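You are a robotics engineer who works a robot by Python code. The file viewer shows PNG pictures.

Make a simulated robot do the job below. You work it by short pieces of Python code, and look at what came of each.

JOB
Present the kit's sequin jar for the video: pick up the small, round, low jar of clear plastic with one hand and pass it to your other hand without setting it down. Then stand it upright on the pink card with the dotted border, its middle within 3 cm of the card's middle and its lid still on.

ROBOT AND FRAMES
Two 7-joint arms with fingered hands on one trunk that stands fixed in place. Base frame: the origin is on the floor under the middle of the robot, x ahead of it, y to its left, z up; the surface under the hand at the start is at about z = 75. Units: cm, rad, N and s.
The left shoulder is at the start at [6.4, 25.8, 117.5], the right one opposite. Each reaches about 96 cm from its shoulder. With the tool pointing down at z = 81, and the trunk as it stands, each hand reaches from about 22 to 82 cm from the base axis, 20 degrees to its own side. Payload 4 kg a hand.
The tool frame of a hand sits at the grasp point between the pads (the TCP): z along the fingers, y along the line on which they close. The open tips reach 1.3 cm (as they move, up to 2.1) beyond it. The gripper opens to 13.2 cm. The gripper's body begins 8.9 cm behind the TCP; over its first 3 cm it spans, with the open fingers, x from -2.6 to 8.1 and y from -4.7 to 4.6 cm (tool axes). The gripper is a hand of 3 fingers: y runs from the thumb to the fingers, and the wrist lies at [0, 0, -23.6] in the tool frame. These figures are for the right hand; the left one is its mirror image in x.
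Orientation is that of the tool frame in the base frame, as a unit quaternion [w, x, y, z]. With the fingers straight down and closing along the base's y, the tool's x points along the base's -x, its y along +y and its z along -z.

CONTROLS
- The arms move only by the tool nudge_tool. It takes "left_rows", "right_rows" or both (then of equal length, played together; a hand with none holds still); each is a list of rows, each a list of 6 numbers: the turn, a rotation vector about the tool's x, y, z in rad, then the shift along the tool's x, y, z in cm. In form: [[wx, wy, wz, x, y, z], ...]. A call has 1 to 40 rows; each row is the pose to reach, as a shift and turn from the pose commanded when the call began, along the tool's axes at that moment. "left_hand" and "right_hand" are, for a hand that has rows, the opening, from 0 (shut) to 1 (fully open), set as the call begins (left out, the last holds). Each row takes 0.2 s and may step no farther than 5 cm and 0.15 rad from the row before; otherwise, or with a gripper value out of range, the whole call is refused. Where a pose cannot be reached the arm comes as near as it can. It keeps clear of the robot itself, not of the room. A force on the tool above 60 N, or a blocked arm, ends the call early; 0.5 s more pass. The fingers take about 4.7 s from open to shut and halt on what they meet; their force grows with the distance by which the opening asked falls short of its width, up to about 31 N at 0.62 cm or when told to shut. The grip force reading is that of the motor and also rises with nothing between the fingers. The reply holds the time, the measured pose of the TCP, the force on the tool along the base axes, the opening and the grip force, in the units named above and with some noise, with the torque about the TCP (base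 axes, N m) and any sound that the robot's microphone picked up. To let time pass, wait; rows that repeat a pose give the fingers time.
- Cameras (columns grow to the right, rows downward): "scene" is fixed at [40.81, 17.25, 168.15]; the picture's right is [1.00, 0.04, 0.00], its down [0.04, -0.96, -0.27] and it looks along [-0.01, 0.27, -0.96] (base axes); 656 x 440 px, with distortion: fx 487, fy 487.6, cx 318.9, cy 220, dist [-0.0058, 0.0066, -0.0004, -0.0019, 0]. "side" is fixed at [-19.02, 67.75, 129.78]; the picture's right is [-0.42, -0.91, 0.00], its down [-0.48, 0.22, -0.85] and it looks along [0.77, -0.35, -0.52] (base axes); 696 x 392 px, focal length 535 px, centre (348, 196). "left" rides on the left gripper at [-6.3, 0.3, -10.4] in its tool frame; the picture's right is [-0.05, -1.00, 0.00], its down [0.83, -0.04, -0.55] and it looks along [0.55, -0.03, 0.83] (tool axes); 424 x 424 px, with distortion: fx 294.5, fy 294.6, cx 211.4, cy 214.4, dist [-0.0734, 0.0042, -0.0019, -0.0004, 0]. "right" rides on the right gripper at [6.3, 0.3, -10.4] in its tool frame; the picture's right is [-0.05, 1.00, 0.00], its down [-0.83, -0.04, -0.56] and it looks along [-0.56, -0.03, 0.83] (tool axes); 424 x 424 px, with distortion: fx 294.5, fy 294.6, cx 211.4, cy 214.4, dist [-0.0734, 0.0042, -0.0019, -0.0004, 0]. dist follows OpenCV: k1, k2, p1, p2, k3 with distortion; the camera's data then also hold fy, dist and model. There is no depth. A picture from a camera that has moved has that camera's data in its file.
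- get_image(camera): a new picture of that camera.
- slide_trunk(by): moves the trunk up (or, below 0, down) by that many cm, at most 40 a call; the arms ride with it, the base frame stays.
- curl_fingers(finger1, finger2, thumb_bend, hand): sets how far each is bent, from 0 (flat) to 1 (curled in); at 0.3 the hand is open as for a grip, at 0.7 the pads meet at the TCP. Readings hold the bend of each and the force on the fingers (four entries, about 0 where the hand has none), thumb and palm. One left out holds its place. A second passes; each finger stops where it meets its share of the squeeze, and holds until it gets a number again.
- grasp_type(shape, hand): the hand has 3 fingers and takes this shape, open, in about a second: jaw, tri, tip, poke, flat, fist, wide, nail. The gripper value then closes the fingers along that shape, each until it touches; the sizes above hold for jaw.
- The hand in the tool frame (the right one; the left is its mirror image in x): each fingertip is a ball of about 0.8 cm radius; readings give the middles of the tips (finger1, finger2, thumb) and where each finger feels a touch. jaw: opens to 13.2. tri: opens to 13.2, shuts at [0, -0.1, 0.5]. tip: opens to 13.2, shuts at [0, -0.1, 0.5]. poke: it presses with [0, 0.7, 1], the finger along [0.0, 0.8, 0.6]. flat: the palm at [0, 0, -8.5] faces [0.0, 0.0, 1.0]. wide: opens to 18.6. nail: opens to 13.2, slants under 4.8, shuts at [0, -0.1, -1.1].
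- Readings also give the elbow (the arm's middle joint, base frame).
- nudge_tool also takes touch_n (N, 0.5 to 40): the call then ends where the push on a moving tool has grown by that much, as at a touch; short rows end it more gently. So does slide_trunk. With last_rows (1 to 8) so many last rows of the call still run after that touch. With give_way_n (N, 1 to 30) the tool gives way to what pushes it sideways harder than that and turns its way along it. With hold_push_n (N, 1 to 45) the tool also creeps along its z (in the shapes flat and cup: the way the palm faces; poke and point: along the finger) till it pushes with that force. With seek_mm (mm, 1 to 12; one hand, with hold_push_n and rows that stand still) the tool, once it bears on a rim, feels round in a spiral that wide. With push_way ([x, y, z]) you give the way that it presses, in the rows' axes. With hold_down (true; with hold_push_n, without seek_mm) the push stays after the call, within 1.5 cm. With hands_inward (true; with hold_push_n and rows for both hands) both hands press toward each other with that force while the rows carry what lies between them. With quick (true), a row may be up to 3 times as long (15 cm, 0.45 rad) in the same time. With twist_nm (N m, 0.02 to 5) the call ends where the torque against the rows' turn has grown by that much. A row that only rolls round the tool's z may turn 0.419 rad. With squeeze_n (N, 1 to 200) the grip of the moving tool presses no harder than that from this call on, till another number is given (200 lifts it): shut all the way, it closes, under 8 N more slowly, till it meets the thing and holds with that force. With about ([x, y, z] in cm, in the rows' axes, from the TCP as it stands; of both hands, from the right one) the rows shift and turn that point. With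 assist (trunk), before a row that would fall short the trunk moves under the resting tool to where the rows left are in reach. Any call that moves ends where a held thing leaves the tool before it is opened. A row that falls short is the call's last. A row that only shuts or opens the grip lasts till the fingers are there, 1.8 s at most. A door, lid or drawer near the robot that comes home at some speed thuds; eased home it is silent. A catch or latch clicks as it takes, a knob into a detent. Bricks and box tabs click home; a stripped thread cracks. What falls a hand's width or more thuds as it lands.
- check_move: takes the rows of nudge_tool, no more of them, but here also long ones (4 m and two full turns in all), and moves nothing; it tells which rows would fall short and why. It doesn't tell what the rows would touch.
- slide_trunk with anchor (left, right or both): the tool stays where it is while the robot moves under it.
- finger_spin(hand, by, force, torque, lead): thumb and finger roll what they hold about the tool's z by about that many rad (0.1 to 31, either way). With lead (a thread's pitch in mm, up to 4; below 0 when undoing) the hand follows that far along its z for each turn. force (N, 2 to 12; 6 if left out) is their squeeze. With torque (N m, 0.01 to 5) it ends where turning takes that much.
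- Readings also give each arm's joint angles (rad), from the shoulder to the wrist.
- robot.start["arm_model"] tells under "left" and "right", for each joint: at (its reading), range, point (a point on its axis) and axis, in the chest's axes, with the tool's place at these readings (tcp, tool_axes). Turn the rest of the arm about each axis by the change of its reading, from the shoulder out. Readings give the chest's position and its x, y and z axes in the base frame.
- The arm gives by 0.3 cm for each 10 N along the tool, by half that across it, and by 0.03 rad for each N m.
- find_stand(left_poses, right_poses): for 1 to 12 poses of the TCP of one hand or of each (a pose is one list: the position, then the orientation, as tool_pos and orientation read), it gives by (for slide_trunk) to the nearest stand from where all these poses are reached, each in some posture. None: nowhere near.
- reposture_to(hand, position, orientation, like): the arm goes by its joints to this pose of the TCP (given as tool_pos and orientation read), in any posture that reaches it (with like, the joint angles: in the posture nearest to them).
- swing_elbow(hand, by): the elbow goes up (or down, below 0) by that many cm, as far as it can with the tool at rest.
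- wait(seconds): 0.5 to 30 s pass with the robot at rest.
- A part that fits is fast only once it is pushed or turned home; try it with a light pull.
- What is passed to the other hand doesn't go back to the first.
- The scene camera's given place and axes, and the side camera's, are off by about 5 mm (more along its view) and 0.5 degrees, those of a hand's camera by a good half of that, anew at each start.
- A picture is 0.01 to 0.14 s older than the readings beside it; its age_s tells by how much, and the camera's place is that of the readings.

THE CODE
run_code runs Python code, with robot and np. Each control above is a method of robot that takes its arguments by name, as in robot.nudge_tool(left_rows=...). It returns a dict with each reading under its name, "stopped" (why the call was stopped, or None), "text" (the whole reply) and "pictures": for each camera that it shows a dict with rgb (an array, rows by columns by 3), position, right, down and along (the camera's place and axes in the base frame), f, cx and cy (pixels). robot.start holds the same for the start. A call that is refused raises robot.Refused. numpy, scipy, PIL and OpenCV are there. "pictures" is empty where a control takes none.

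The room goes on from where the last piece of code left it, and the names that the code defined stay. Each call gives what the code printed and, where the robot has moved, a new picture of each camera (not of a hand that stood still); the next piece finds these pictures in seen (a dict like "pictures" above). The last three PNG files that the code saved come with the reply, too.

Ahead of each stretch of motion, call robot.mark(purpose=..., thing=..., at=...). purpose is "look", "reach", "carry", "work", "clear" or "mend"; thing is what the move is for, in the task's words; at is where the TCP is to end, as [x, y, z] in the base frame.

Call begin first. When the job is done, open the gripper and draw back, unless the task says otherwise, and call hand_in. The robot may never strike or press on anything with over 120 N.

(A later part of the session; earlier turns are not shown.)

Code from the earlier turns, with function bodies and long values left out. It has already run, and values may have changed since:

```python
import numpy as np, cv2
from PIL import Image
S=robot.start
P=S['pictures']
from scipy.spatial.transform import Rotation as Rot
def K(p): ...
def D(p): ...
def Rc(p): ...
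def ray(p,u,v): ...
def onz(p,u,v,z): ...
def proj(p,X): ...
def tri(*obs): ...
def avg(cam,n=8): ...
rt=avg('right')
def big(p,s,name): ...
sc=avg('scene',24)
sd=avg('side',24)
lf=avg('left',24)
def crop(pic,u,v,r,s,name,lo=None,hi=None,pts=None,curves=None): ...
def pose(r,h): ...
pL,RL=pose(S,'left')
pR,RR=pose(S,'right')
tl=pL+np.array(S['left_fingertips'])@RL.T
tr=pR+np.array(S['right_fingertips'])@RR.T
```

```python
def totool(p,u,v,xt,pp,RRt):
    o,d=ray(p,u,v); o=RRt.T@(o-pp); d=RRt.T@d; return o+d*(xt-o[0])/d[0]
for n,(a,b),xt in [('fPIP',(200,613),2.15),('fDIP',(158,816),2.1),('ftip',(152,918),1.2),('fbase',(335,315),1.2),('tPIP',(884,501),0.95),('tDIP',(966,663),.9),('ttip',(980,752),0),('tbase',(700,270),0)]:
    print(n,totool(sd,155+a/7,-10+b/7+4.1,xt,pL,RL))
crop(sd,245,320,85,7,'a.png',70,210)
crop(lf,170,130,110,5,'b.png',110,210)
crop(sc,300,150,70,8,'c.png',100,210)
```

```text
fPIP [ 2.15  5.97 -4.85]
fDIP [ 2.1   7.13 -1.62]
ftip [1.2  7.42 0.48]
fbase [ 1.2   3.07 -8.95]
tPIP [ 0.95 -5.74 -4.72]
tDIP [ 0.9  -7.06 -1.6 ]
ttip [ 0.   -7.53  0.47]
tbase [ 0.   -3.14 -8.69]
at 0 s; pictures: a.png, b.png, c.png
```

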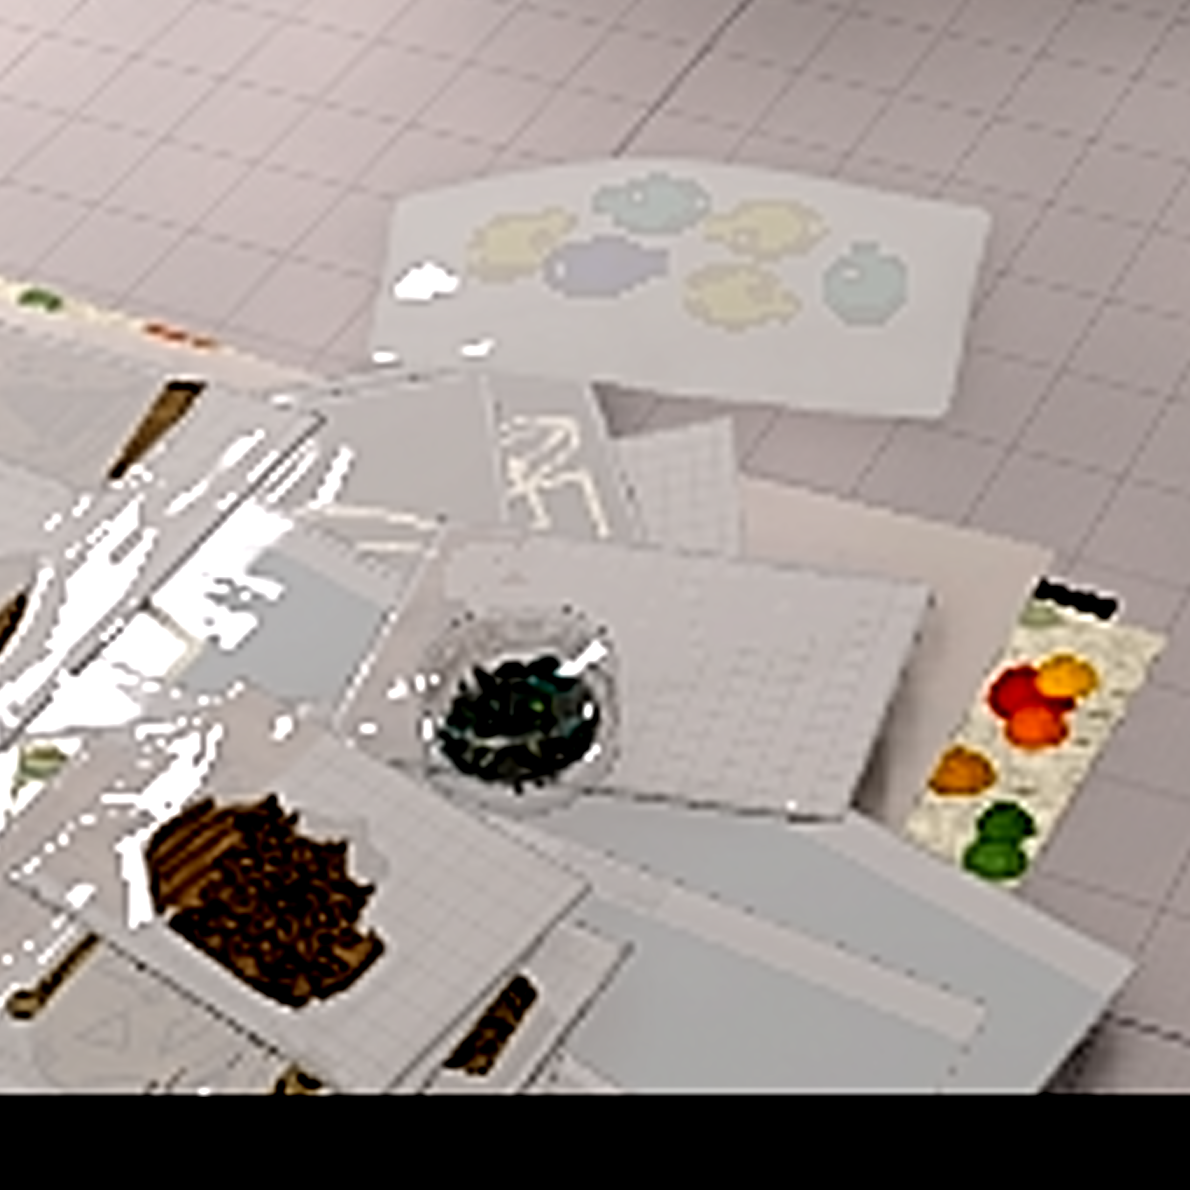

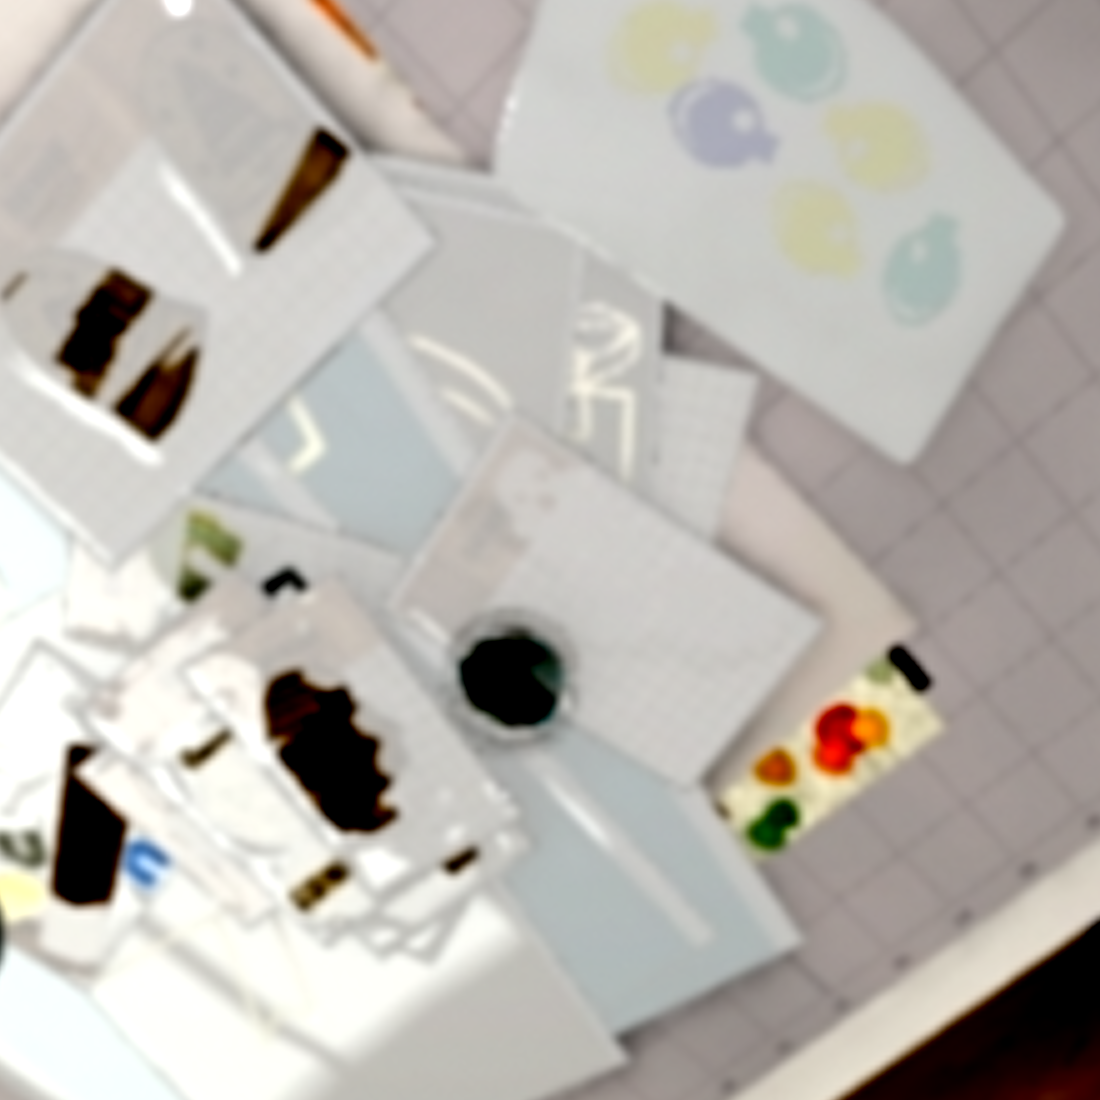

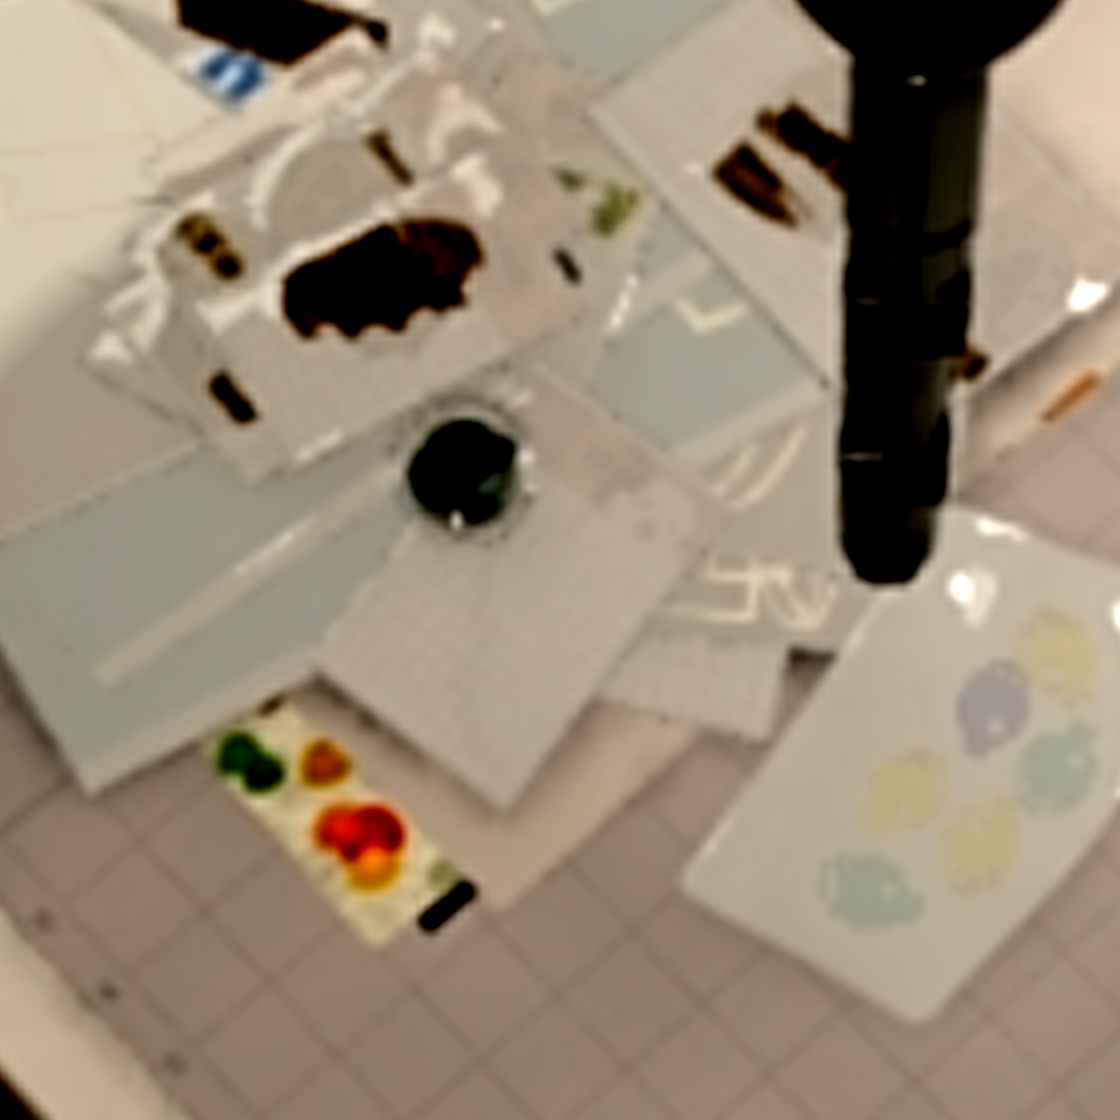

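```python
from scipy.optimize import least_squares
crop(sc,442,300,45,10,'a.png',100,220)
crop(sd,351,189,45,10,'b.png',100,220)
crop(rt,365,150,55,9,'c.png',60,220)
```

```text
at 0 s; pictures: a.png, b.png, c.png
```

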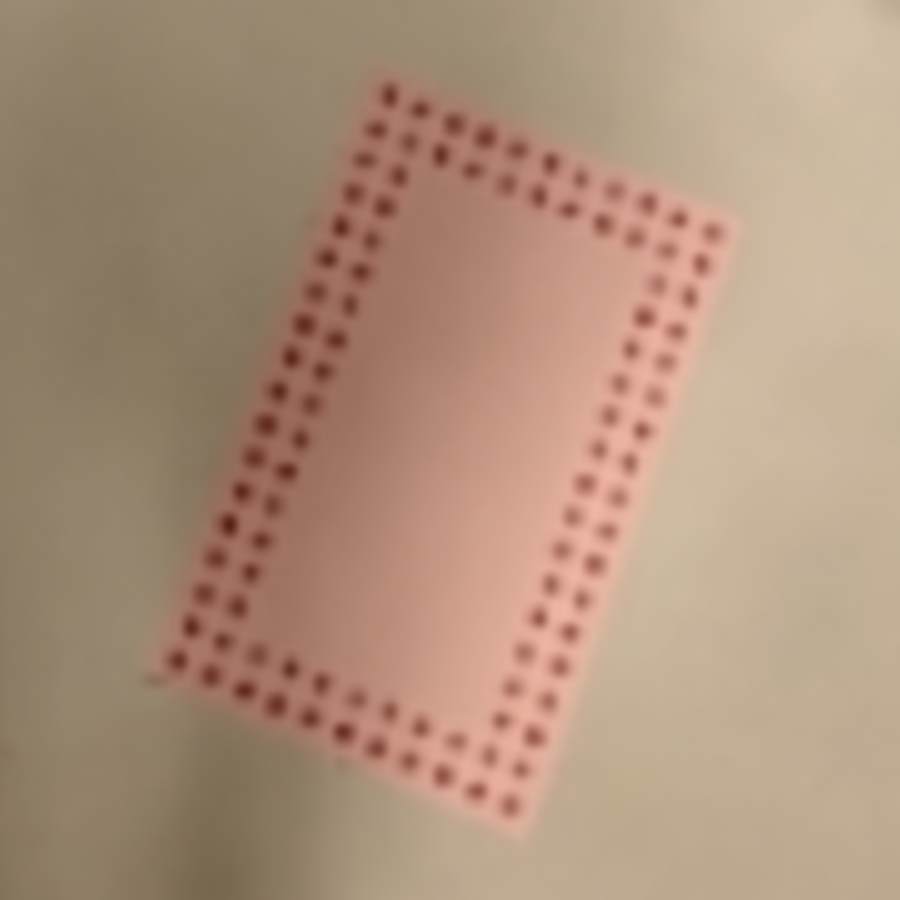

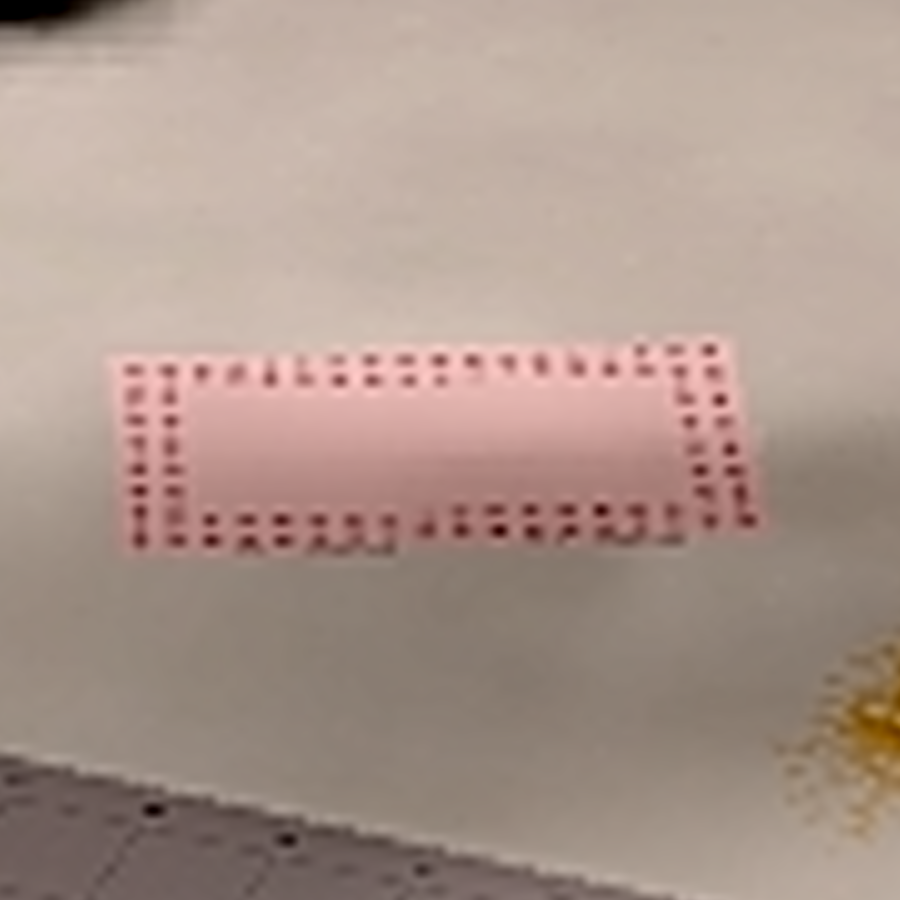

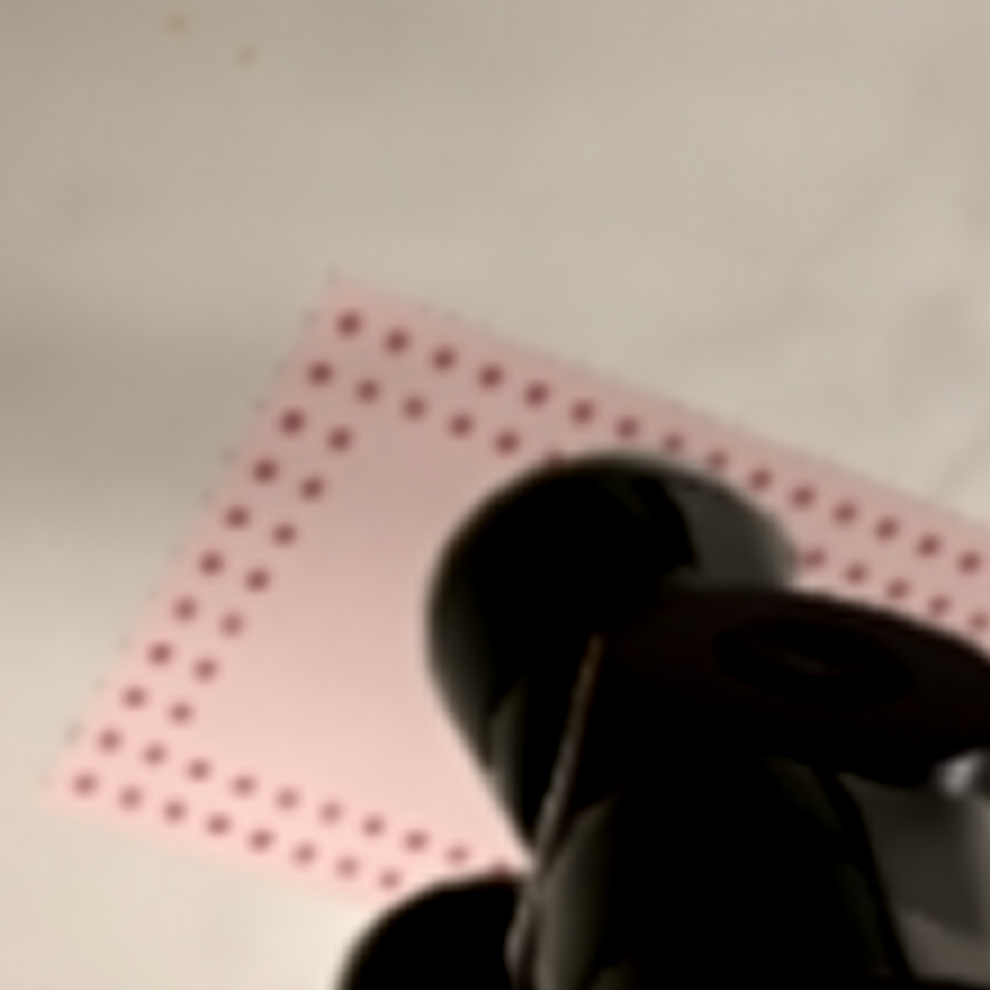

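```python
A_=lambda a,b:(160+a/7,235+b/7); B_=lambda a,b:(60+a/5,20+b/5); C_=lambda a,b:(230+a/8,80+b/8)
G=lambda a,b,s=2.5:((a+.5)/s-.5,(b+.5)/s-.5)
F={}
for n,a,b,c in [('bar',(1075,598),(909,668),(446,906)),('or',(963,772),(775,768),(325,764)),('ye',(1066,677),(870,729),(373,868)),('teal',(865,287),(921,275),(868,890)),('purp',(600,267),(718,124),(993,706)),('brown',(491,1026),(461,859),(233,398)),('cc1',(933,587),(825,622),(505,810)),('cc2',(845,820),(690,788),(312,662)),('blue',(1133,963),(803,940),(90,795)),('bs1',(945,418),(908,465),(680,886)),('bs2',(992,212),(1067,218),(922,1025)),('cc3',(441,528),(512,408),(718,510)),('cone',(262,900),(327,750),(383,277)),('bagc',(590,882),(520,805),(275,470)),('seq',(519,722),(511,677),(463,472))]:
    F[n]={'sd':A_(*a),'lf':B_(*b),'sc':C_(*c)}
F['m1']={'sd':G(1030,607),'sc':G(833,762),'lf':G(1235,275,3)}
F['m2']={'sd':G(432,479),'sc':G(1252,370)}
F['m3']={'sc':G(333,213),'lf':G(343,915,3)}
F['star']={'sd':G(281,547),'sc':G(1188,244)}
F['heart']={'sd':G(346,503),'sc':G(1242,298)}
a_=lambda a,b:(397+a/10,255+b/10); b_=lambda a,b:(306+a/10,144+b/10); c_=lambda a,b:(310+a/9,95+b/9)
F['k1']={'sc':a_(177,661),'sd':b_(747,520),'rt':c_(349,323)}
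F['k2']={'sc':a_(511,805),'sd':b_(709,349),'rt':c_(85,783)}
F['k3']={'sc':a_(713,232),'sd':b_(133,371)}
F['k4']={'sc':a_(389,95),'sd':b_(140,543)}
F['btn']={'sc':G(1545,871),'sd':G(811,290),'rt':(290,342.5)}
known=[('sd',tl[1],(155+152/7,-10+918/7)),('sd',tl[2],(155+980/7,-10+752/7)),('sd',tr[0],(410+250/9,-5+975/9)),('sd',tr[1],(410+181/9,-5+930/9)),('sd',tr[2],(410+845/9,-5+835/9)),('sc',tl[2],(270+425/6,-5+908/6))]
cams0={'sd':sd,'sc':sc,'lf':lf,'rt':rt}
def adj(p,d):
    q=dict(p);Rm=Rot.from_rotvec(d[:3]).as_matrix()@Rc(p)
    q['right'],q['down'],q['along']=Rm.T; q['position']=np.array(p['position'])+d[3:]; return q
names=list(F); cn=list(cams0)
X0=np.array([tri(*[(cams0[c],*uv) for c,uv in F[n].items()])[0] for n in names])
def unpack(x): return {c:adj(cams0[c],x[6*i:6*i+6]) for i,c in enumerate(cn)},dict(zip(names,x[24:].reshape(-1,3)))
def res(x):
    cs,X=unpack(x); r=[]
    for n in names:
        for c,uv in F[n].items(): r+=list((proj(cs[c],X[n])[0]-uv)/0.5)
    for c,Xk,uv in known: r+=list((proj(cs[c],Xk)[0]-uv)/0.8)
    for i,c in enumerate(cn):
        k=1 if i<2 else .55
        r+=list(x[6*i:6*i+3]/(0.006*k))+list(x[6*i+3:6*i+6]/(0.4*k))
    for n in ['k2','k3','k4']: r.append((X[n][2]-X['k1'][2])/0.03)
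    for n in ['m2','m3']: r.append((X[n][2]-X['m1'][2])/0.05)
    for n in ['star','heart','m1']: r.append((X[n][2]-X['k1'][2]-0.15)/0.12)
    return np.array(r)
sol=least_squares(res,np.r_[np.zeros(24),X0.ravel()],loss='soft_l1',x_scale='jac')
cs,X=unpack(sol.x)
print(sol.cost); print(sol.x[:24].reshape(4,6)*[57.3,57.3,57.3,1,1,1])
for n in names: print(n,X[n],[np.round(np.linalg.norm(proj(cs[c],X[n])[0]-uv),1) for c,uv in F[n].items()])
card=np.mean([X['k%d'%i] for i in range(1,5)],0); print(card)
```

```text
25.77875790085224
[[ 0.03  0.12  0.08 -0.11 -0.01 -0.3 ]
 [ 0.01 -0.16  0.46 -0.18  0.26  0.23]
 [-0.02 -0.02  0.08 -0.18 -0.06 -0.07]
 [ 0.09 -0.07 -0.06 -0.07  0.12  0.49]]
bar [32.65 49.44 75.08] [np.float64(0.1), np.float64(0.1), np.float64(0.1)]
or [29.28 53.08 75.09] [np.float64(0.1), np.float64(0.1), np.float64(0.1)]
ye [30.71 50.38 75.1 ] [np.float64(0.2), np.float64(0.1), np.float64(0.2)]
teal [43.22 50.29 75.33] [np.float64(0.1), np.float64(0.1), np.float64(0.2)]
purp [46.31 55.47 75.32] [np.float64(0.1), np.float64(0.2), np.float64(0.2)]
brown [26.25 62.69 76.14] [np.float64(0.6), np.float64(1.4), np.float64(0.1)]
cc1 [33.97 51.99 75.25] [np.float64(0.1), np.float64(0.1), np.float64(0.1)]
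cc2 [28.71 55.61 75.53] [np.float64(0.3), np.float64(0.1), np.float64(0.6)]
blue [23.46 51.87 75.44] [np.float64(0.4), np.float64(0.2), np.float64(0.3)]
bs1 [38.49 50.12 75.33] [np.float64(0.1), np.float64(0.1), np.float64(0.2)]
bs2 [44.74 46.79 75.15] [np.float64(0.2), np.float64(0.0), np.float64(0.3)]
cc3 [39.42 60.58 75.47] [np.float64(0.3), np.float64(0.2), np.float64(2.1)]
cone [30.03 65.92 76.89] [np.float64(0.5), np.float64(0.5), np.float64(0.2)]
bagc [28.29 60.49 76.57] [np.float64(0.6), np.float64(0.9), np.float64(3.5)]
seq [32.44 60.65 76.69] [np.float64(0.0), np.float64(0.1), np.float64(0.1)]
m1 [42.95 27.61 74.95] [np.float64(0.2), np.float64(0.7), np.float64(0.2)]
m2 [76.82 61.81 74.95] [np.float64(0.4), np.float64(0.4)]
m3 [-2.04 72.46 74.96] [np.float64(0.2), np.float64(0.3)]
star [71.91 73.35 74.84] [np.float64(0.1), np.float64(0.1)]
heart [76.31 68.4  74.83] [np.float64(0.2), np.float64(0.1)]
k1 [58.74 25.28 74.72] [np.float64(0.3), np.float64(0.1), np.float64(0.1)]
k2 [64.96 22.91 74.72] [np.float64(0.1), np.float64(0.2), np.float64(0.1)]
k3 [69.11 33.97 74.72] [np.float64(0.1), np.float64(0.1)]
k4 [62.87 36.34 74.72] [np.float64(0.0), np.float64(0.0)]
btn [95.57 22.06 76.57] [np.float64(0.2), np.float64(0.1), np.float64(0.3)]
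[63.92 29.62 74.72]
at 0 s; pictures: none, as the robot has not moved
```

```python
def circ(c,r,n=60):
    a=np.linspace(0,2*np.pi,n,endpoint=False); return np.array(c)+r*np.c_[np.cos(a),np.sin(a),0*a]
outl={'sd':[(210+a/20,312+b/20) for a,b in [(205,500),(210,640),(280,735),(380,778),(490,795),(620,770),(745,675),(770,600),(772,480),(765,345),(725,255),(625,192),(500,183),(340,208),(295,233),(220,335)]],
'lf':[(137+a/20,131+b/20) for a,b in [(250,400),(280,305),(380,232),(520,205),(660,243),(745,325),(775,440),(772,580),(680,735),(540,782),(400,760),(290,670),(250,580)]],
'sc':[(263+a/20,114+b/20) for a,b in [(490,300),(590,330),(660,400),(675,570),(605,665),(540,682),(400,660),(325,560),(312,440),(375,345)]]}
from scipy.spatial import ConvexHull
def sil(cam,x):
    pts=proj(cam,np.r_[circ(x[:3],x[3]),circ([x[0],x[1],x[2]+x[4]],x[3])]); return pts,ConvexHull(pts).equations
def rj(x):
    r=[]
    for c,o in outl.items():
        _,E=sil(cs[c],x); r+=list((np.array(o)@E[:,:2].T+E[:,2]).max(1)-0.3)
    return r
sj=least_squares(rj,[32.4,60.6,75.9,1.85,1.9],diff_step=1e-4); print(sj.x,np.std(sj.fun))
ims=[crop(sd,235,337,25,10,None,90,210,sil(cs['sd'],sj.x)[0]),crop(lf,162,156,25,10,None,120,200,sil(cs['lf'],sj.x)[0]),crop(sc,288,139,25,10,None,110,200,sil(cs['sc'],sj.x)[0])]
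Image.fromarray(np.hstack(ims)).save('a.png')
for z in (76.2,76.5,76.8):
    print(z,'bag edge',[onz(cs['sc'],263+a/20,114+b/20,z)[:2] for a,b in [(30,495),(700,160)]],[onz(cs['sd'],210+a/20,312+b/20,z)[:2] for a,b in [(10,600),(690,995)]],[onz(cs['lf'],137+a/20,131+b/20,z)[:2] for a,b in [(0,335),(500,965)]])
```

```text
[32.51 60.56 76.06  1.77  1.8 ] 0.45524824622166105
76.2 bag edge [array([27.55, 60.68]), array([34.23, 64.84])] [array([33.54, 63.57]), array([28.48, 60.38])] [array([33.21, 64.21]), array([28.49, 60.9 ])]
76.5 bag edge [array([27.6 , 60.54]), array([34.25, 64.68])] [array([33.25, 63.6 ]), array([28.21, 60.42])] [array([33.33, 64.14]), array([28.64, 60.85])]
76.8 bag edge [array([27.64, 60.4 ]), array([34.28, 64.53])] [array([32.95, 63.62]), array([27.95, 60.46])] [array([33.45, 64.07]), array([28.8, 60.8])]
at 0 s; pictures: a.png
```

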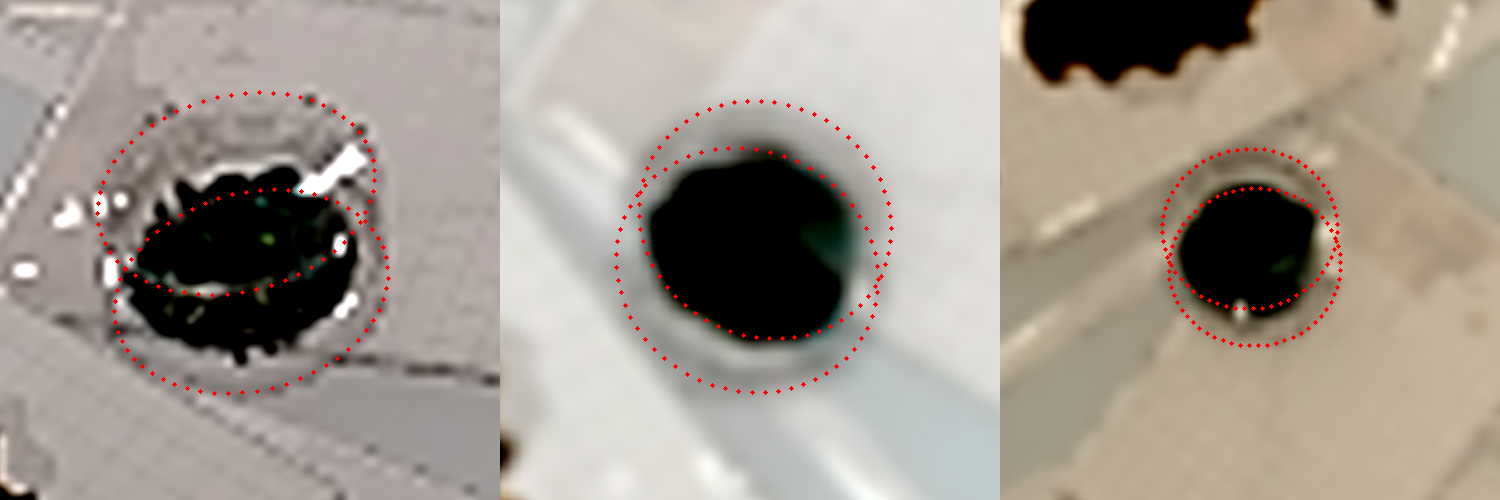

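```python
def cyl(x,n=60):
    Rm=Rot.from_rotvec([x[5],x[6],0]).as_matrix()
    return np.r_[circ([0,0,0],x[3],n),circ([0,0,x[4]],x[3],n)]@Rm.T+x[:3]
def sil(cam,x):
    pts=proj(cam,cyl(x)); return pts,ConvexHull(pts).equations
sj=least_squares(rj,[32.4,60.6,75.9,1.85,1.9,0.05,0.02],diff_step=1e-4); print(sj.x,np.degrees(sj.x[5:]),np.std(sj.fun))
def chain(y):
    # joints of a finger (y,z) whose tip is at y
    t=np.linspace(-.3,1.4,200); a=np.radians(np.array([35,21,9])[None]*(1-t[:,None])+np.array([10,-24,-48])[None]*t[:,None])
    L=np.array([5.0,3.42,2.15]); Y=3+np.cumsum(L*np.sin(a),1); Z=-8.9+np.cumsum(L*np.cos(a),1)
    k=np.interp(-y,-Y[:,2],np.arange(200)); f=lambda v:np.interp(k,np.arange(200),v)
    return np.array([[3,-8.9]]+[[f(Y[:,i]),f(Z[:,i])] for i in range(3)])
def handsph(yf,yt,side):
    out=[];lab=[]
    for nm,x,sg,y in [('fa',1.2,1,yf),('fb',-1.2,1,yf),('t',0,-1,yt)]:
        c=chain(y); rr=[1.15,1.05,0.95,0.82]
        for i in range(3):
            for s in np.linspace(0,1,8):
                q=c[i]*(1-s)+c[i+1]*s; out.append([x,sg*q[0],q[1],rr[i]*(1-s)+rr[i+1]*s]); lab.append(nm+str(i))
    for x in np.linspace(-1.9,1.9,4):
        for y in np.linspace(-3.8,3.8,9):
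            for z in np.linspace(-9.4,-13,5): out.append([x,y,z,.9]);lab.append('palm')
    for x in np.linspace(3,6.5,5): out.append([side*x,0,-11.2,1.7]);lab.append('cam')
    for z in (-10,-11,-12,-13): out.append([-side*2.9,0,z,1.1]);lab.append('box')
    for z in (-14,-16,-18): out.append([0,0,z,3.4]);lab.append('wr')
    for z in (-22,-24): out.append([0,0,z,5.8]);lab.append('wr2')
    return np.array(out),lab
def tipsof(yf,yt):
    a=chain(yf)[3];b=chain(yt)[3]; return np.array([[1.2,a[0],a[1]],[-1.2,a[0],a[1]],[0,-b[0],b[1]]])
R0=np.diag([-1.,1,-1])
def Rz(a): return Rot.from_euler('z',a,degrees=True).as_matrix()
def Rx(a): return Rot.from_euler('x',a,degrees=True).as_matrix()
def Ry(a): return Rot.from_euler('y',a,degrees=True).as_matrix()
JR,JH=1.8,1.8
def place(Rm,s,hmin):
    # tool position (jar base centre at 0) and finger spreads
    def f(x):
        T=tipsof(x[3]-s,x[3]+s)@Rm.T+x[:3]
        return np.r_[np.linalg.norm(T[:,:2],axis=1)-JR-.78,T[:,2].min()-hmin]
    x=least_squares(f,[0,0,2,2.5]).x; return x[:3],x[3]-s,x[3]+s,tipsof(x[3]-s,x[3]+s)@Rm.T+x[:3]
def clear(pa,Ra,ya,pb,Rb,yb,skip=False):
    a,la=handsph(*ya,-1);b,lb=handsph(*yb,1)
    d=np.linalg.norm((a[:,:3]@Ra.T+pa)[:,None]-(b[:,:3]@Rb.T+pb)[None],axis=2)-a[:,3][:,None]-b[:,3][None]
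    if skip:
        m=np.array([l in('fa2','fb2','t2') for l in la]); d[np.ix_(m,m)]=9
    i,j=np.unravel_index(d.argmin(),d.shape); return round(d[i,j],2),la[i],lb[j]
print(chain(7.4),chain(2.5),chain(.8))
for psi,s,b in [(10,0,35),(10,0,25),(15,1.5,20),(15,2,15),(20,2,15),(20,2,20),(20,3,10),(25,3,10),(25,3,0)]:
    Ra=Rx(-psi)@R0; pa,yfa,yta,Ta=place(Ra,s,1.05)
    for az in (77,90,103):
        Rb=Rz(az)@Ry(-b)@R0; pb,yfb,ytb,Tb=place(Rb,0,1.0)
        print(psi,s,b,az,Ta[:,2],Tb[:,2],clear(pa,Ra,(yfa,yta),pb,Rb,(yfb,ytb)),clear(pa,Ra,(yfa,yta),pb,Rb,(yfb,ytb),True))
```

```text
[32.61 60.65 76.11  1.78  1.72  0.12 -0.13] [ 6.91 -7.25] 0.30652450732106934
[[ 3.   -8.9 ]
 [ 5.86 -4.8 ]
 [ 7.07 -1.6 ]
 [ 7.4   0.52]] [[ 3.   -8.9 ]
 [ 4.42 -4.1 ]
 [ 3.68 -0.76]
 [ 2.5   1.03]] [[ 3.   -8.9 ]
 [ 3.84 -3.97]
 [ 2.42 -0.86]
 [ 0.8   0.56]]
10 0 35 77 [1.05 1.05 1.91] [1.   2.38 1.69] (np.float64(-0.2), 'palm', 'box') (np.float64(-0.2), 'palm', 'box')
10 0 35 90 [1.05 1.05 1.91] [1.   2.38 1.69] (np.float64(-0.05), 'palm', 'box') (np.float64(-0.05), 'palm', 'box')
10 0 35 103 [1.05 1.05 1.91] [1.   2.38 1.69] (np.float64(-0.22), 'palm', 'box') (np.float64(-0.22), 'palm', 'box')
10 0 25 77 [1.05 1.05 1.91] [1.   2.01 1.51] (np.float64(-1.56), 'palm', 'box') (np.float64(-1.56), 'palm', 'box')
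10 0 25 90 [1.05 1.05 1.91] [1.   2.01 1.51] (np.float64(-1.39), 'palm', 'box') (np.float64(-1.39), 'palm', 'box')
10 0 25 103 [1.05 1.05 1.91] [1.   2.01 1.51] (np.float64(-1.65), 'palm', 'box') (np.float64(-1.65), 'palm', 'box')
15 1.5 20 77 [1.05 1.05 1.78] [1.   1.82 1.41] (np.float64(-0.35), 'palm', 'box') (np.float64(-0.35), 'palm', 'box')
15 1.5 20 90 [1.05 1.05 1.78] [1.   1.82 1.41] (np.float64(-0.36), 'palm', 'box') (np.float64(-0.36), 'palm', 'box')
15 1.5 20 103 [1.05 1.05 1.78] [1.   1.82 1.41] (np.float64(-0.46), 'palm', 'box') (np.float64(-0.46), 'palm', 'box')
15 2 15 77 [1.05 1.05 1.56] [1.   1.62 1.31] (np.float64(-0.8), 'palm', 'box') (np.float64(-0.8), 'palm', 'box')
15 2 15 90 [1.05 1.05 1.56] [1.   1.62 1.31] (np.float64(-0.83), 'palm', 'box') (np.float64(-0.83), 'palm', 'box')
15 2 15 103 [1.05 1.05 1.56] [1.   1.62 1.31] (np.float64(-0.86), 'palm', 'box') (np.float64(-0.86), 'palm', 'box')
20 2 15 77 [1.05 1.05 2.03] [1.   1.62 1.31] (np.float64(-0.48), 'fa2', 'fb2') (np.float64(0.05), 'palm', 'box')
20 2 15 90 [1.05 1.05 2.03] [1.   1.62 1.31] (np.float64(0.02), 'palm', 'box') (np.float64(0.02), 'palm', 'box')
20 2 15 103 [1.05 1.05 2.03] [1.   1.62 1.31] (np.float64(-0.01), 'palm', 'box') (np.float64(-0.01), 'palm', 'box')
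20 2 20 77 [1.05 1.05 2.03] [1.   1.82 1.41] (np.float64(-0.34), 'fa2', 'fb2') (np.float64(0.93), 'palm', 'box')
20 2 20 90 [1.05 1.05 2.03] [1.   1.82 1.41] (np.float64(0.15), 'fa2', 'fb2') (np.float64(0.93), 'palm', 'box')
20 2 20 103 [1.05 1.05 2.03] [1.   1.82 1.41] (np.float64(0.54), 'fb2', 't2') (np.float64(0.84), 'palm', 'box')
20 3 10 77 [2.36 2.36 1.05] [1.   1.42 1.21] (np.float64(-1.81), 'palm', 'wr') (np.float64(-1.81), 'palm', 'wr')
20 3 10 90 [2.36 2.36 1.05] [1.   1.42 1.21] (np.float64(-1.74), 'palm', 'wr') (np.float64(-1.74), 'palm', 'wr')
20 3 10 103 [2.36 2.36 1.05] [1.   1.42 1.21] (np.float64(-1.87), 'palm', 'wr') (np.float64(-1.87), 'palm', 'wr')
25 3 10 77 [2.34 2.34 1.05] [1.   1.42 1.21] (np.float64(-1.7), 'palm', 'box') (np.float64(-1.7), 'palm', 'box')
25 3 10 90 [2.34 2.34 1.05] [1.   1.42 1.21] (np.float64(-1.5), 'palm', 'box') (np.float64(-1.5), 'palm', 'box')
25 3 10 103 [2.34 2.34 1.05] [1.   1.42 1.21] (np.float64(-1.65), 'palm', 'palm') (np.float64(-1.65), 'palm', 'palm')
25 3 0 77 [2.34 2.34 1.05] [1. 1. 1.] (np.float64(-3.13), 'wr2', 'wr2') (np.float64(-3.13), 'wr2', 'wr2')
25 3 0 90 [2.34 2.34 1.05] [1. 1. 1.] (np.float64(-3.16), 'wr2', 'wr2') (np.float64(-3.16), 'wr2', 'wr2')
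25 3 0 103 [2.34 2.34 1.05] [1. 1. 1.] (np.float64(-3.19), 'wr2', 'wr2') (np.float64(-3.19), 'wr2', 'wr2')
at 0 s; pictures: none, as the robot has not moved
```

```python
from scipy.spatial.transform import Slerp
def quat(Rm):
    q=Rot.from_matrix(Rm).as_quat(); return [float(q[3]),float(q[0]),float(q[1]),float(q[2])]
def pl(p,Rm): return [float(v) for v in p]+quat(Rm)
cmd={'left':(pL.copy(),RL.copy()),'right':(pR.copy(),RR.copy())}
def row(h,p,Rm):
    p0,Q=cmd[h]; return [float(v) for v in np.r_[Rot.from_matrix(Q.T@Rm).as_rotvec(),Q.T@(np.array(p)-p0)]]
Ra=Rx(-19)@R0; pa,yfa,yta,Ta=place(Ra,2.2,1.05)
Rb=Rz(103)@Ry(-23)@R0; pb,yfb,ytb,Tb=place(Rb,0,.85)
print(Ta,Tb,yfa,yta,yfb,clear(pa,Ra,(yfa,yta),pb,Rb,(yfb,ytb)),clear(pa,Ra,(yfa,yta),pb,Rb,(yfb,ytb),True))
J=sj.x[:3]; RJ=Rot.from_rotvec([sj.x[5],sj.x[6],0]).as_matrix()
W=RJ@Rz(25-90); pick=(J+W@pa,W@Ra)
H=np.array([50,35,83.]); WH=Rz(55-90)
hl=(H+WH@pa,WH@Ra); hr=(H+WH@pb,WH@Rb)
WP=Rz(45-90); put=(card+WP@pb,WP@Rb)
print(robot.find_stand(left_poses=[pl(*pick),pl(*hl)],right_poses=[pl(*hr),pl(*put)])['text'])
print(robot.check_move(left_rows=[row('left',pick[0]+[0,0,8],pick[1]),row('left',*pick),row('left',pick[0]+[0,0,6],pick[1]),row('left',*hl)])['text'])
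print(robot.check_move(right_rows=[row('right',*hr),row('right',*put)])['text'])
print(robot.check_move(left_rows=[row('left',*hl)]*4,right_rows=[row('right',hr[0]+[-4,-10,3],hr[1]),row('right',hr[0]+[-2,-5,2],hr[1]),row('right',hr[0]+[-1,-2,1],hr[1]),row('right',*hr)])['text'])
```

```text
[[-1.2   2.28  1.05]
 [ 1.2   2.28  1.05]
 [-0.   -2.58  1.84]] [[-2.02 -1.6   0.85]
 [-2.52  0.55  1.79]
 [ 2.51  0.58  1.32]] 0.2276668211986035 4.627666821198604 2.455787928105872 (np.float64(0.53), 'fb2', 't2') (np.float64(1.21), 't2', 'fa1')
by: -10.0
every row is in reach
left fingertips at the last pose, as now bent (base frame): [[56.1, 41.4, 81.8], [54.2, 42.8, 81.8], [47.1, 30.6, 86.7]]
right hand would fall short: row 2 (row 2: joint 2 at its end (1 is at the shoulder); short by 4.8 cm and 0.052 rad; the last pose is in reach with the trunk moved by -10.0 cm; with assist the robot looks for a place from which the rows are in reach)
right fingertips at the last pose, as now bent (base frame): [[56.8, 32.2, 76.3], [58.0, 34.1, 77.2], [70.1, 25.3, 76.8]]
every row is in reach
left fingertips at the last pose, as now bent (base frame): [[56.1, 41.4, 81.8], [54.2, 42.8, 81.8], [47.1, 30.6, 86.7]]
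right fingertips at the last pose, as now bent (base frame): [[42.5, 36.3, 84.6], [43.3, 38.4, 85.5], [56.8, 31.8, 85.1]]
at 0 s; pictures: scene, side
```

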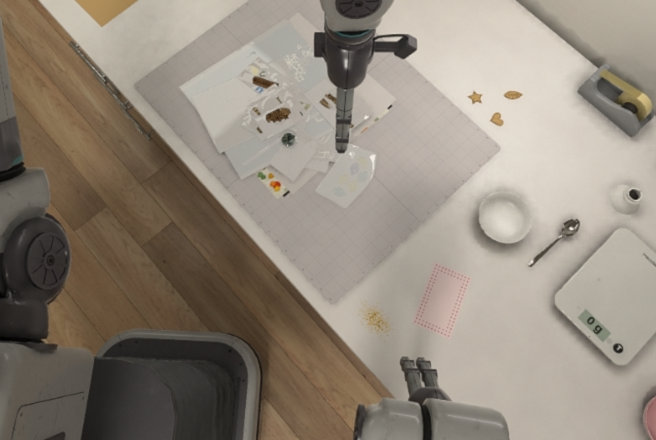

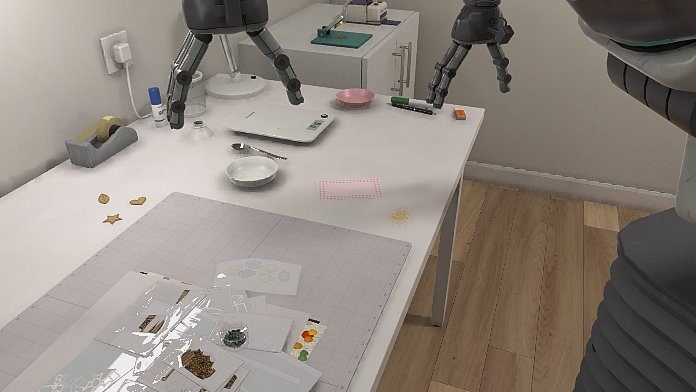

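```python
def show(r,hs=('left','right')):
    print('t',r['time_s'],'stopped',r['stopped'])
    for h in hs:
        print({k[len(h)+1:]:v for k,v in r.items() if k.startswith(h+'_')})
def sync(r,h): cmd[h]=pose(r,h)
def ease(n):
    t=np.arange(1,n+1)/n; return t*t*(3-2*t)
def path(h,p1,R1,n,via=(),rot_end=1.0):
    from math import comb
    p0,Q=cmd[h]; C=np.array([p0,*via,p1],float); k=len(C)-1
    sl=Slerp([0,1],Rot.from_matrix([Q,R1])); out=[]
    for s in ease(n):
        out.append((sum(comb(k,i)*s**i*(1-s)**(k-i)*C[i] for i in range(k+1)),sl(min(1,s/rot_end)).as_matrix()))
    return out
def go(left=None,right=None,check=False,**kw):
    a={}
    for h,pp in (('left',left),('right',right)):
        if pp is not None: a[h+'_rows']=[row(h,*x) for x in pp]
    if check: return robot.check_move(**a)['text']
    r=robot.nudge_tool(**a,**kw)
    for h,pp in (('left',left),('right',right)):
        if pp is not None:
            if r['stopped']: sync(r,h)
            else: cmd[h]=(np.array(pp[-1][0]),pp[-1][1])
    return r
L_=lambda v:[round(float(x),2) for x in v]
pre=pick[0]+np.array([0.5,0.3,5.5])
robot.mark(purpose='reach',thing='sequin jar',at=L_(pick[0]))
r=robot.slide_trunk(by=-12); print(r['text']); sync(r,'left');sync(r,'right')
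pp=path('left',pre,pick[1],14)
t=go(left=pp+[pick],check=True);print(t)
lf1=avg('left',12)
if 'every row' in t:
    r=go(left=pp,left_hand=0.78,squeeze_n=5); show(r,['left']); print(cmd['left'][0],quat(cmd['left'][1]))
```

```text
time_s: 2.0
left_tool_pos: [42.35, 54.5, 93.01]
left_orientation: [0.001, -0.002, 1.0, -0.003]
left_contact_force: [0.7, -0.4, -0.9]
left_ft_torque: [-0.01, 0.0, 0.03]
left_opening: 13.19
left_finger_force: 0.1
left_shape: jaw
left_bend: [0.3, 0.3, 0.3]
left_finger forces: [0.1, 0.0, 0.0, 0.0, 0.0, 0.0]
left_fingertips: [[-1.19, 7.36, 0.54], [1.25, 7.4, 0.48], [-0.02, -7.55, 0.48]]
left_joint angles: [0.942, 2.182, -0.644, 1.869, -1.082, 1.461, -1.658]
left_elbow: [4.18, 54.5, 119.74]
right_tool_pos: [54.25, 10.43, 83.62]
right_orientation: [0.001, 0.001, 1.0, 0.0]
right_contact_force: [0.5, 0.3, -0.4]
right_ft_torque: [-0.01, -0.02, 0.0]
right_opening: 13.18
right_finger_force: 0.0
right_shape: jaw
right_bend: [0.3, 0.3, 0.3]
right_finger forces: [0.1, 0.0, 0.0, 0.0, 0.0, 0.0]
right_fingertips: [[1.23, 7.36, 0.53], [-1.22, 7.49, 0.48], [-0.02, -7.46, 0.42]]
right_joint angles: [1.587, 0.04, -1.171, 1.761, 1.283, -1.993, 0.016]
right_elbow: [44.94, -24.22, 93.12]
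trunk travel left (down, up): [-9.0, 37.2]
chest position: [9.05, 0.12, 104.25]
chest axes: [[0.9375, -0.0007, -0.3479], [0.0, 1.0, -0.0022], [0.3479, 0.0021, 0.9375]]
every row is in reach
left fingertips at the last pose, as now bent (base frame): [[41.4, 63.5, 76.1], [40.3, 65.7, 76.2], [27.6, 58.2, 78.7]]
t 6.0 stopped None
{'tool_pos': [34.95, 61.67, 83.32], 'orientation': [-0.07, 0.531, 0.843, -0.053], 'contact_force': [-0.2, 1.4, 0.4], 'ft_torque': [0.02, 0.02, 0.02], 'opening': 10.36, 'finger_force': 0.1, 'shape': 'jaw', 'bend': [0.39, 0.39, 0.39], 'finger forces': [0.0, 0.0, 0.0, 0.0, 0.1, 0.0], 'fingertips': [[-1.25, 6.0, 0.61], [1.13, 6.01, 0.64], [-0.05, -6.05, 0.49]], 'joint angles': [1.086, 2.143, -1.018, 1.808, -1.234, 1.468, -2.953], 'elbow': [2.98, 55.88, 116.13]}
[34.88 61.68 83.37] [-0.06765897447706218, 0.531367966665484, 0.8426372479878934, -0.05507100396661393]
at 6 s; pictures: scene, right, left, side
```

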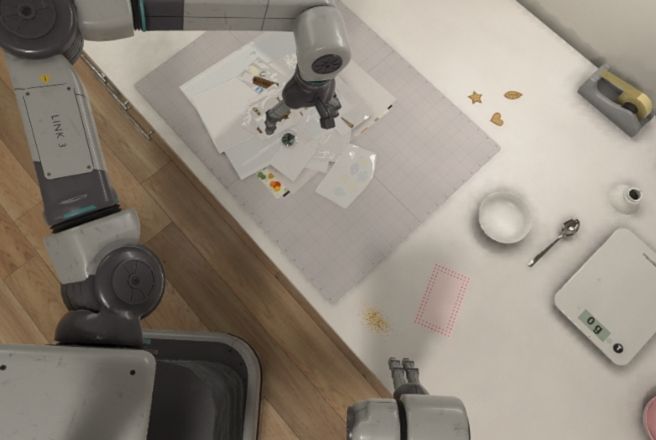

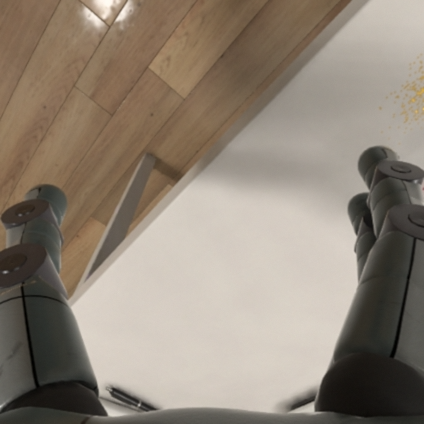

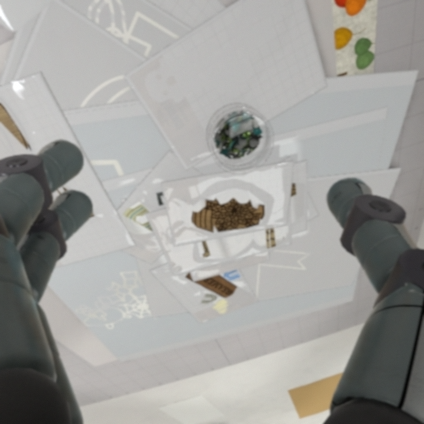

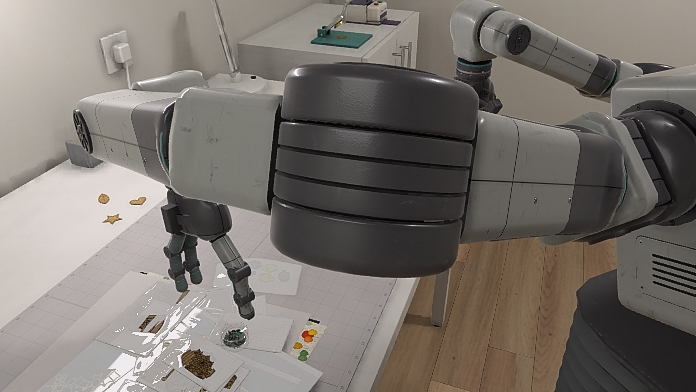

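```python
r2=r
lf2=avg('left',16); sd2=avg('side',12); sc2=avg('scene',12)
crop(lf2,238,137,50,10,'a.png',100,215)
crop(sd2,215,280,75,7,'b.png',0,200)
crop(lf2,235,150,150,4,'c.png',100,215)
```

```text
at 6 s; pictures: a.png, b.png, c.png
```

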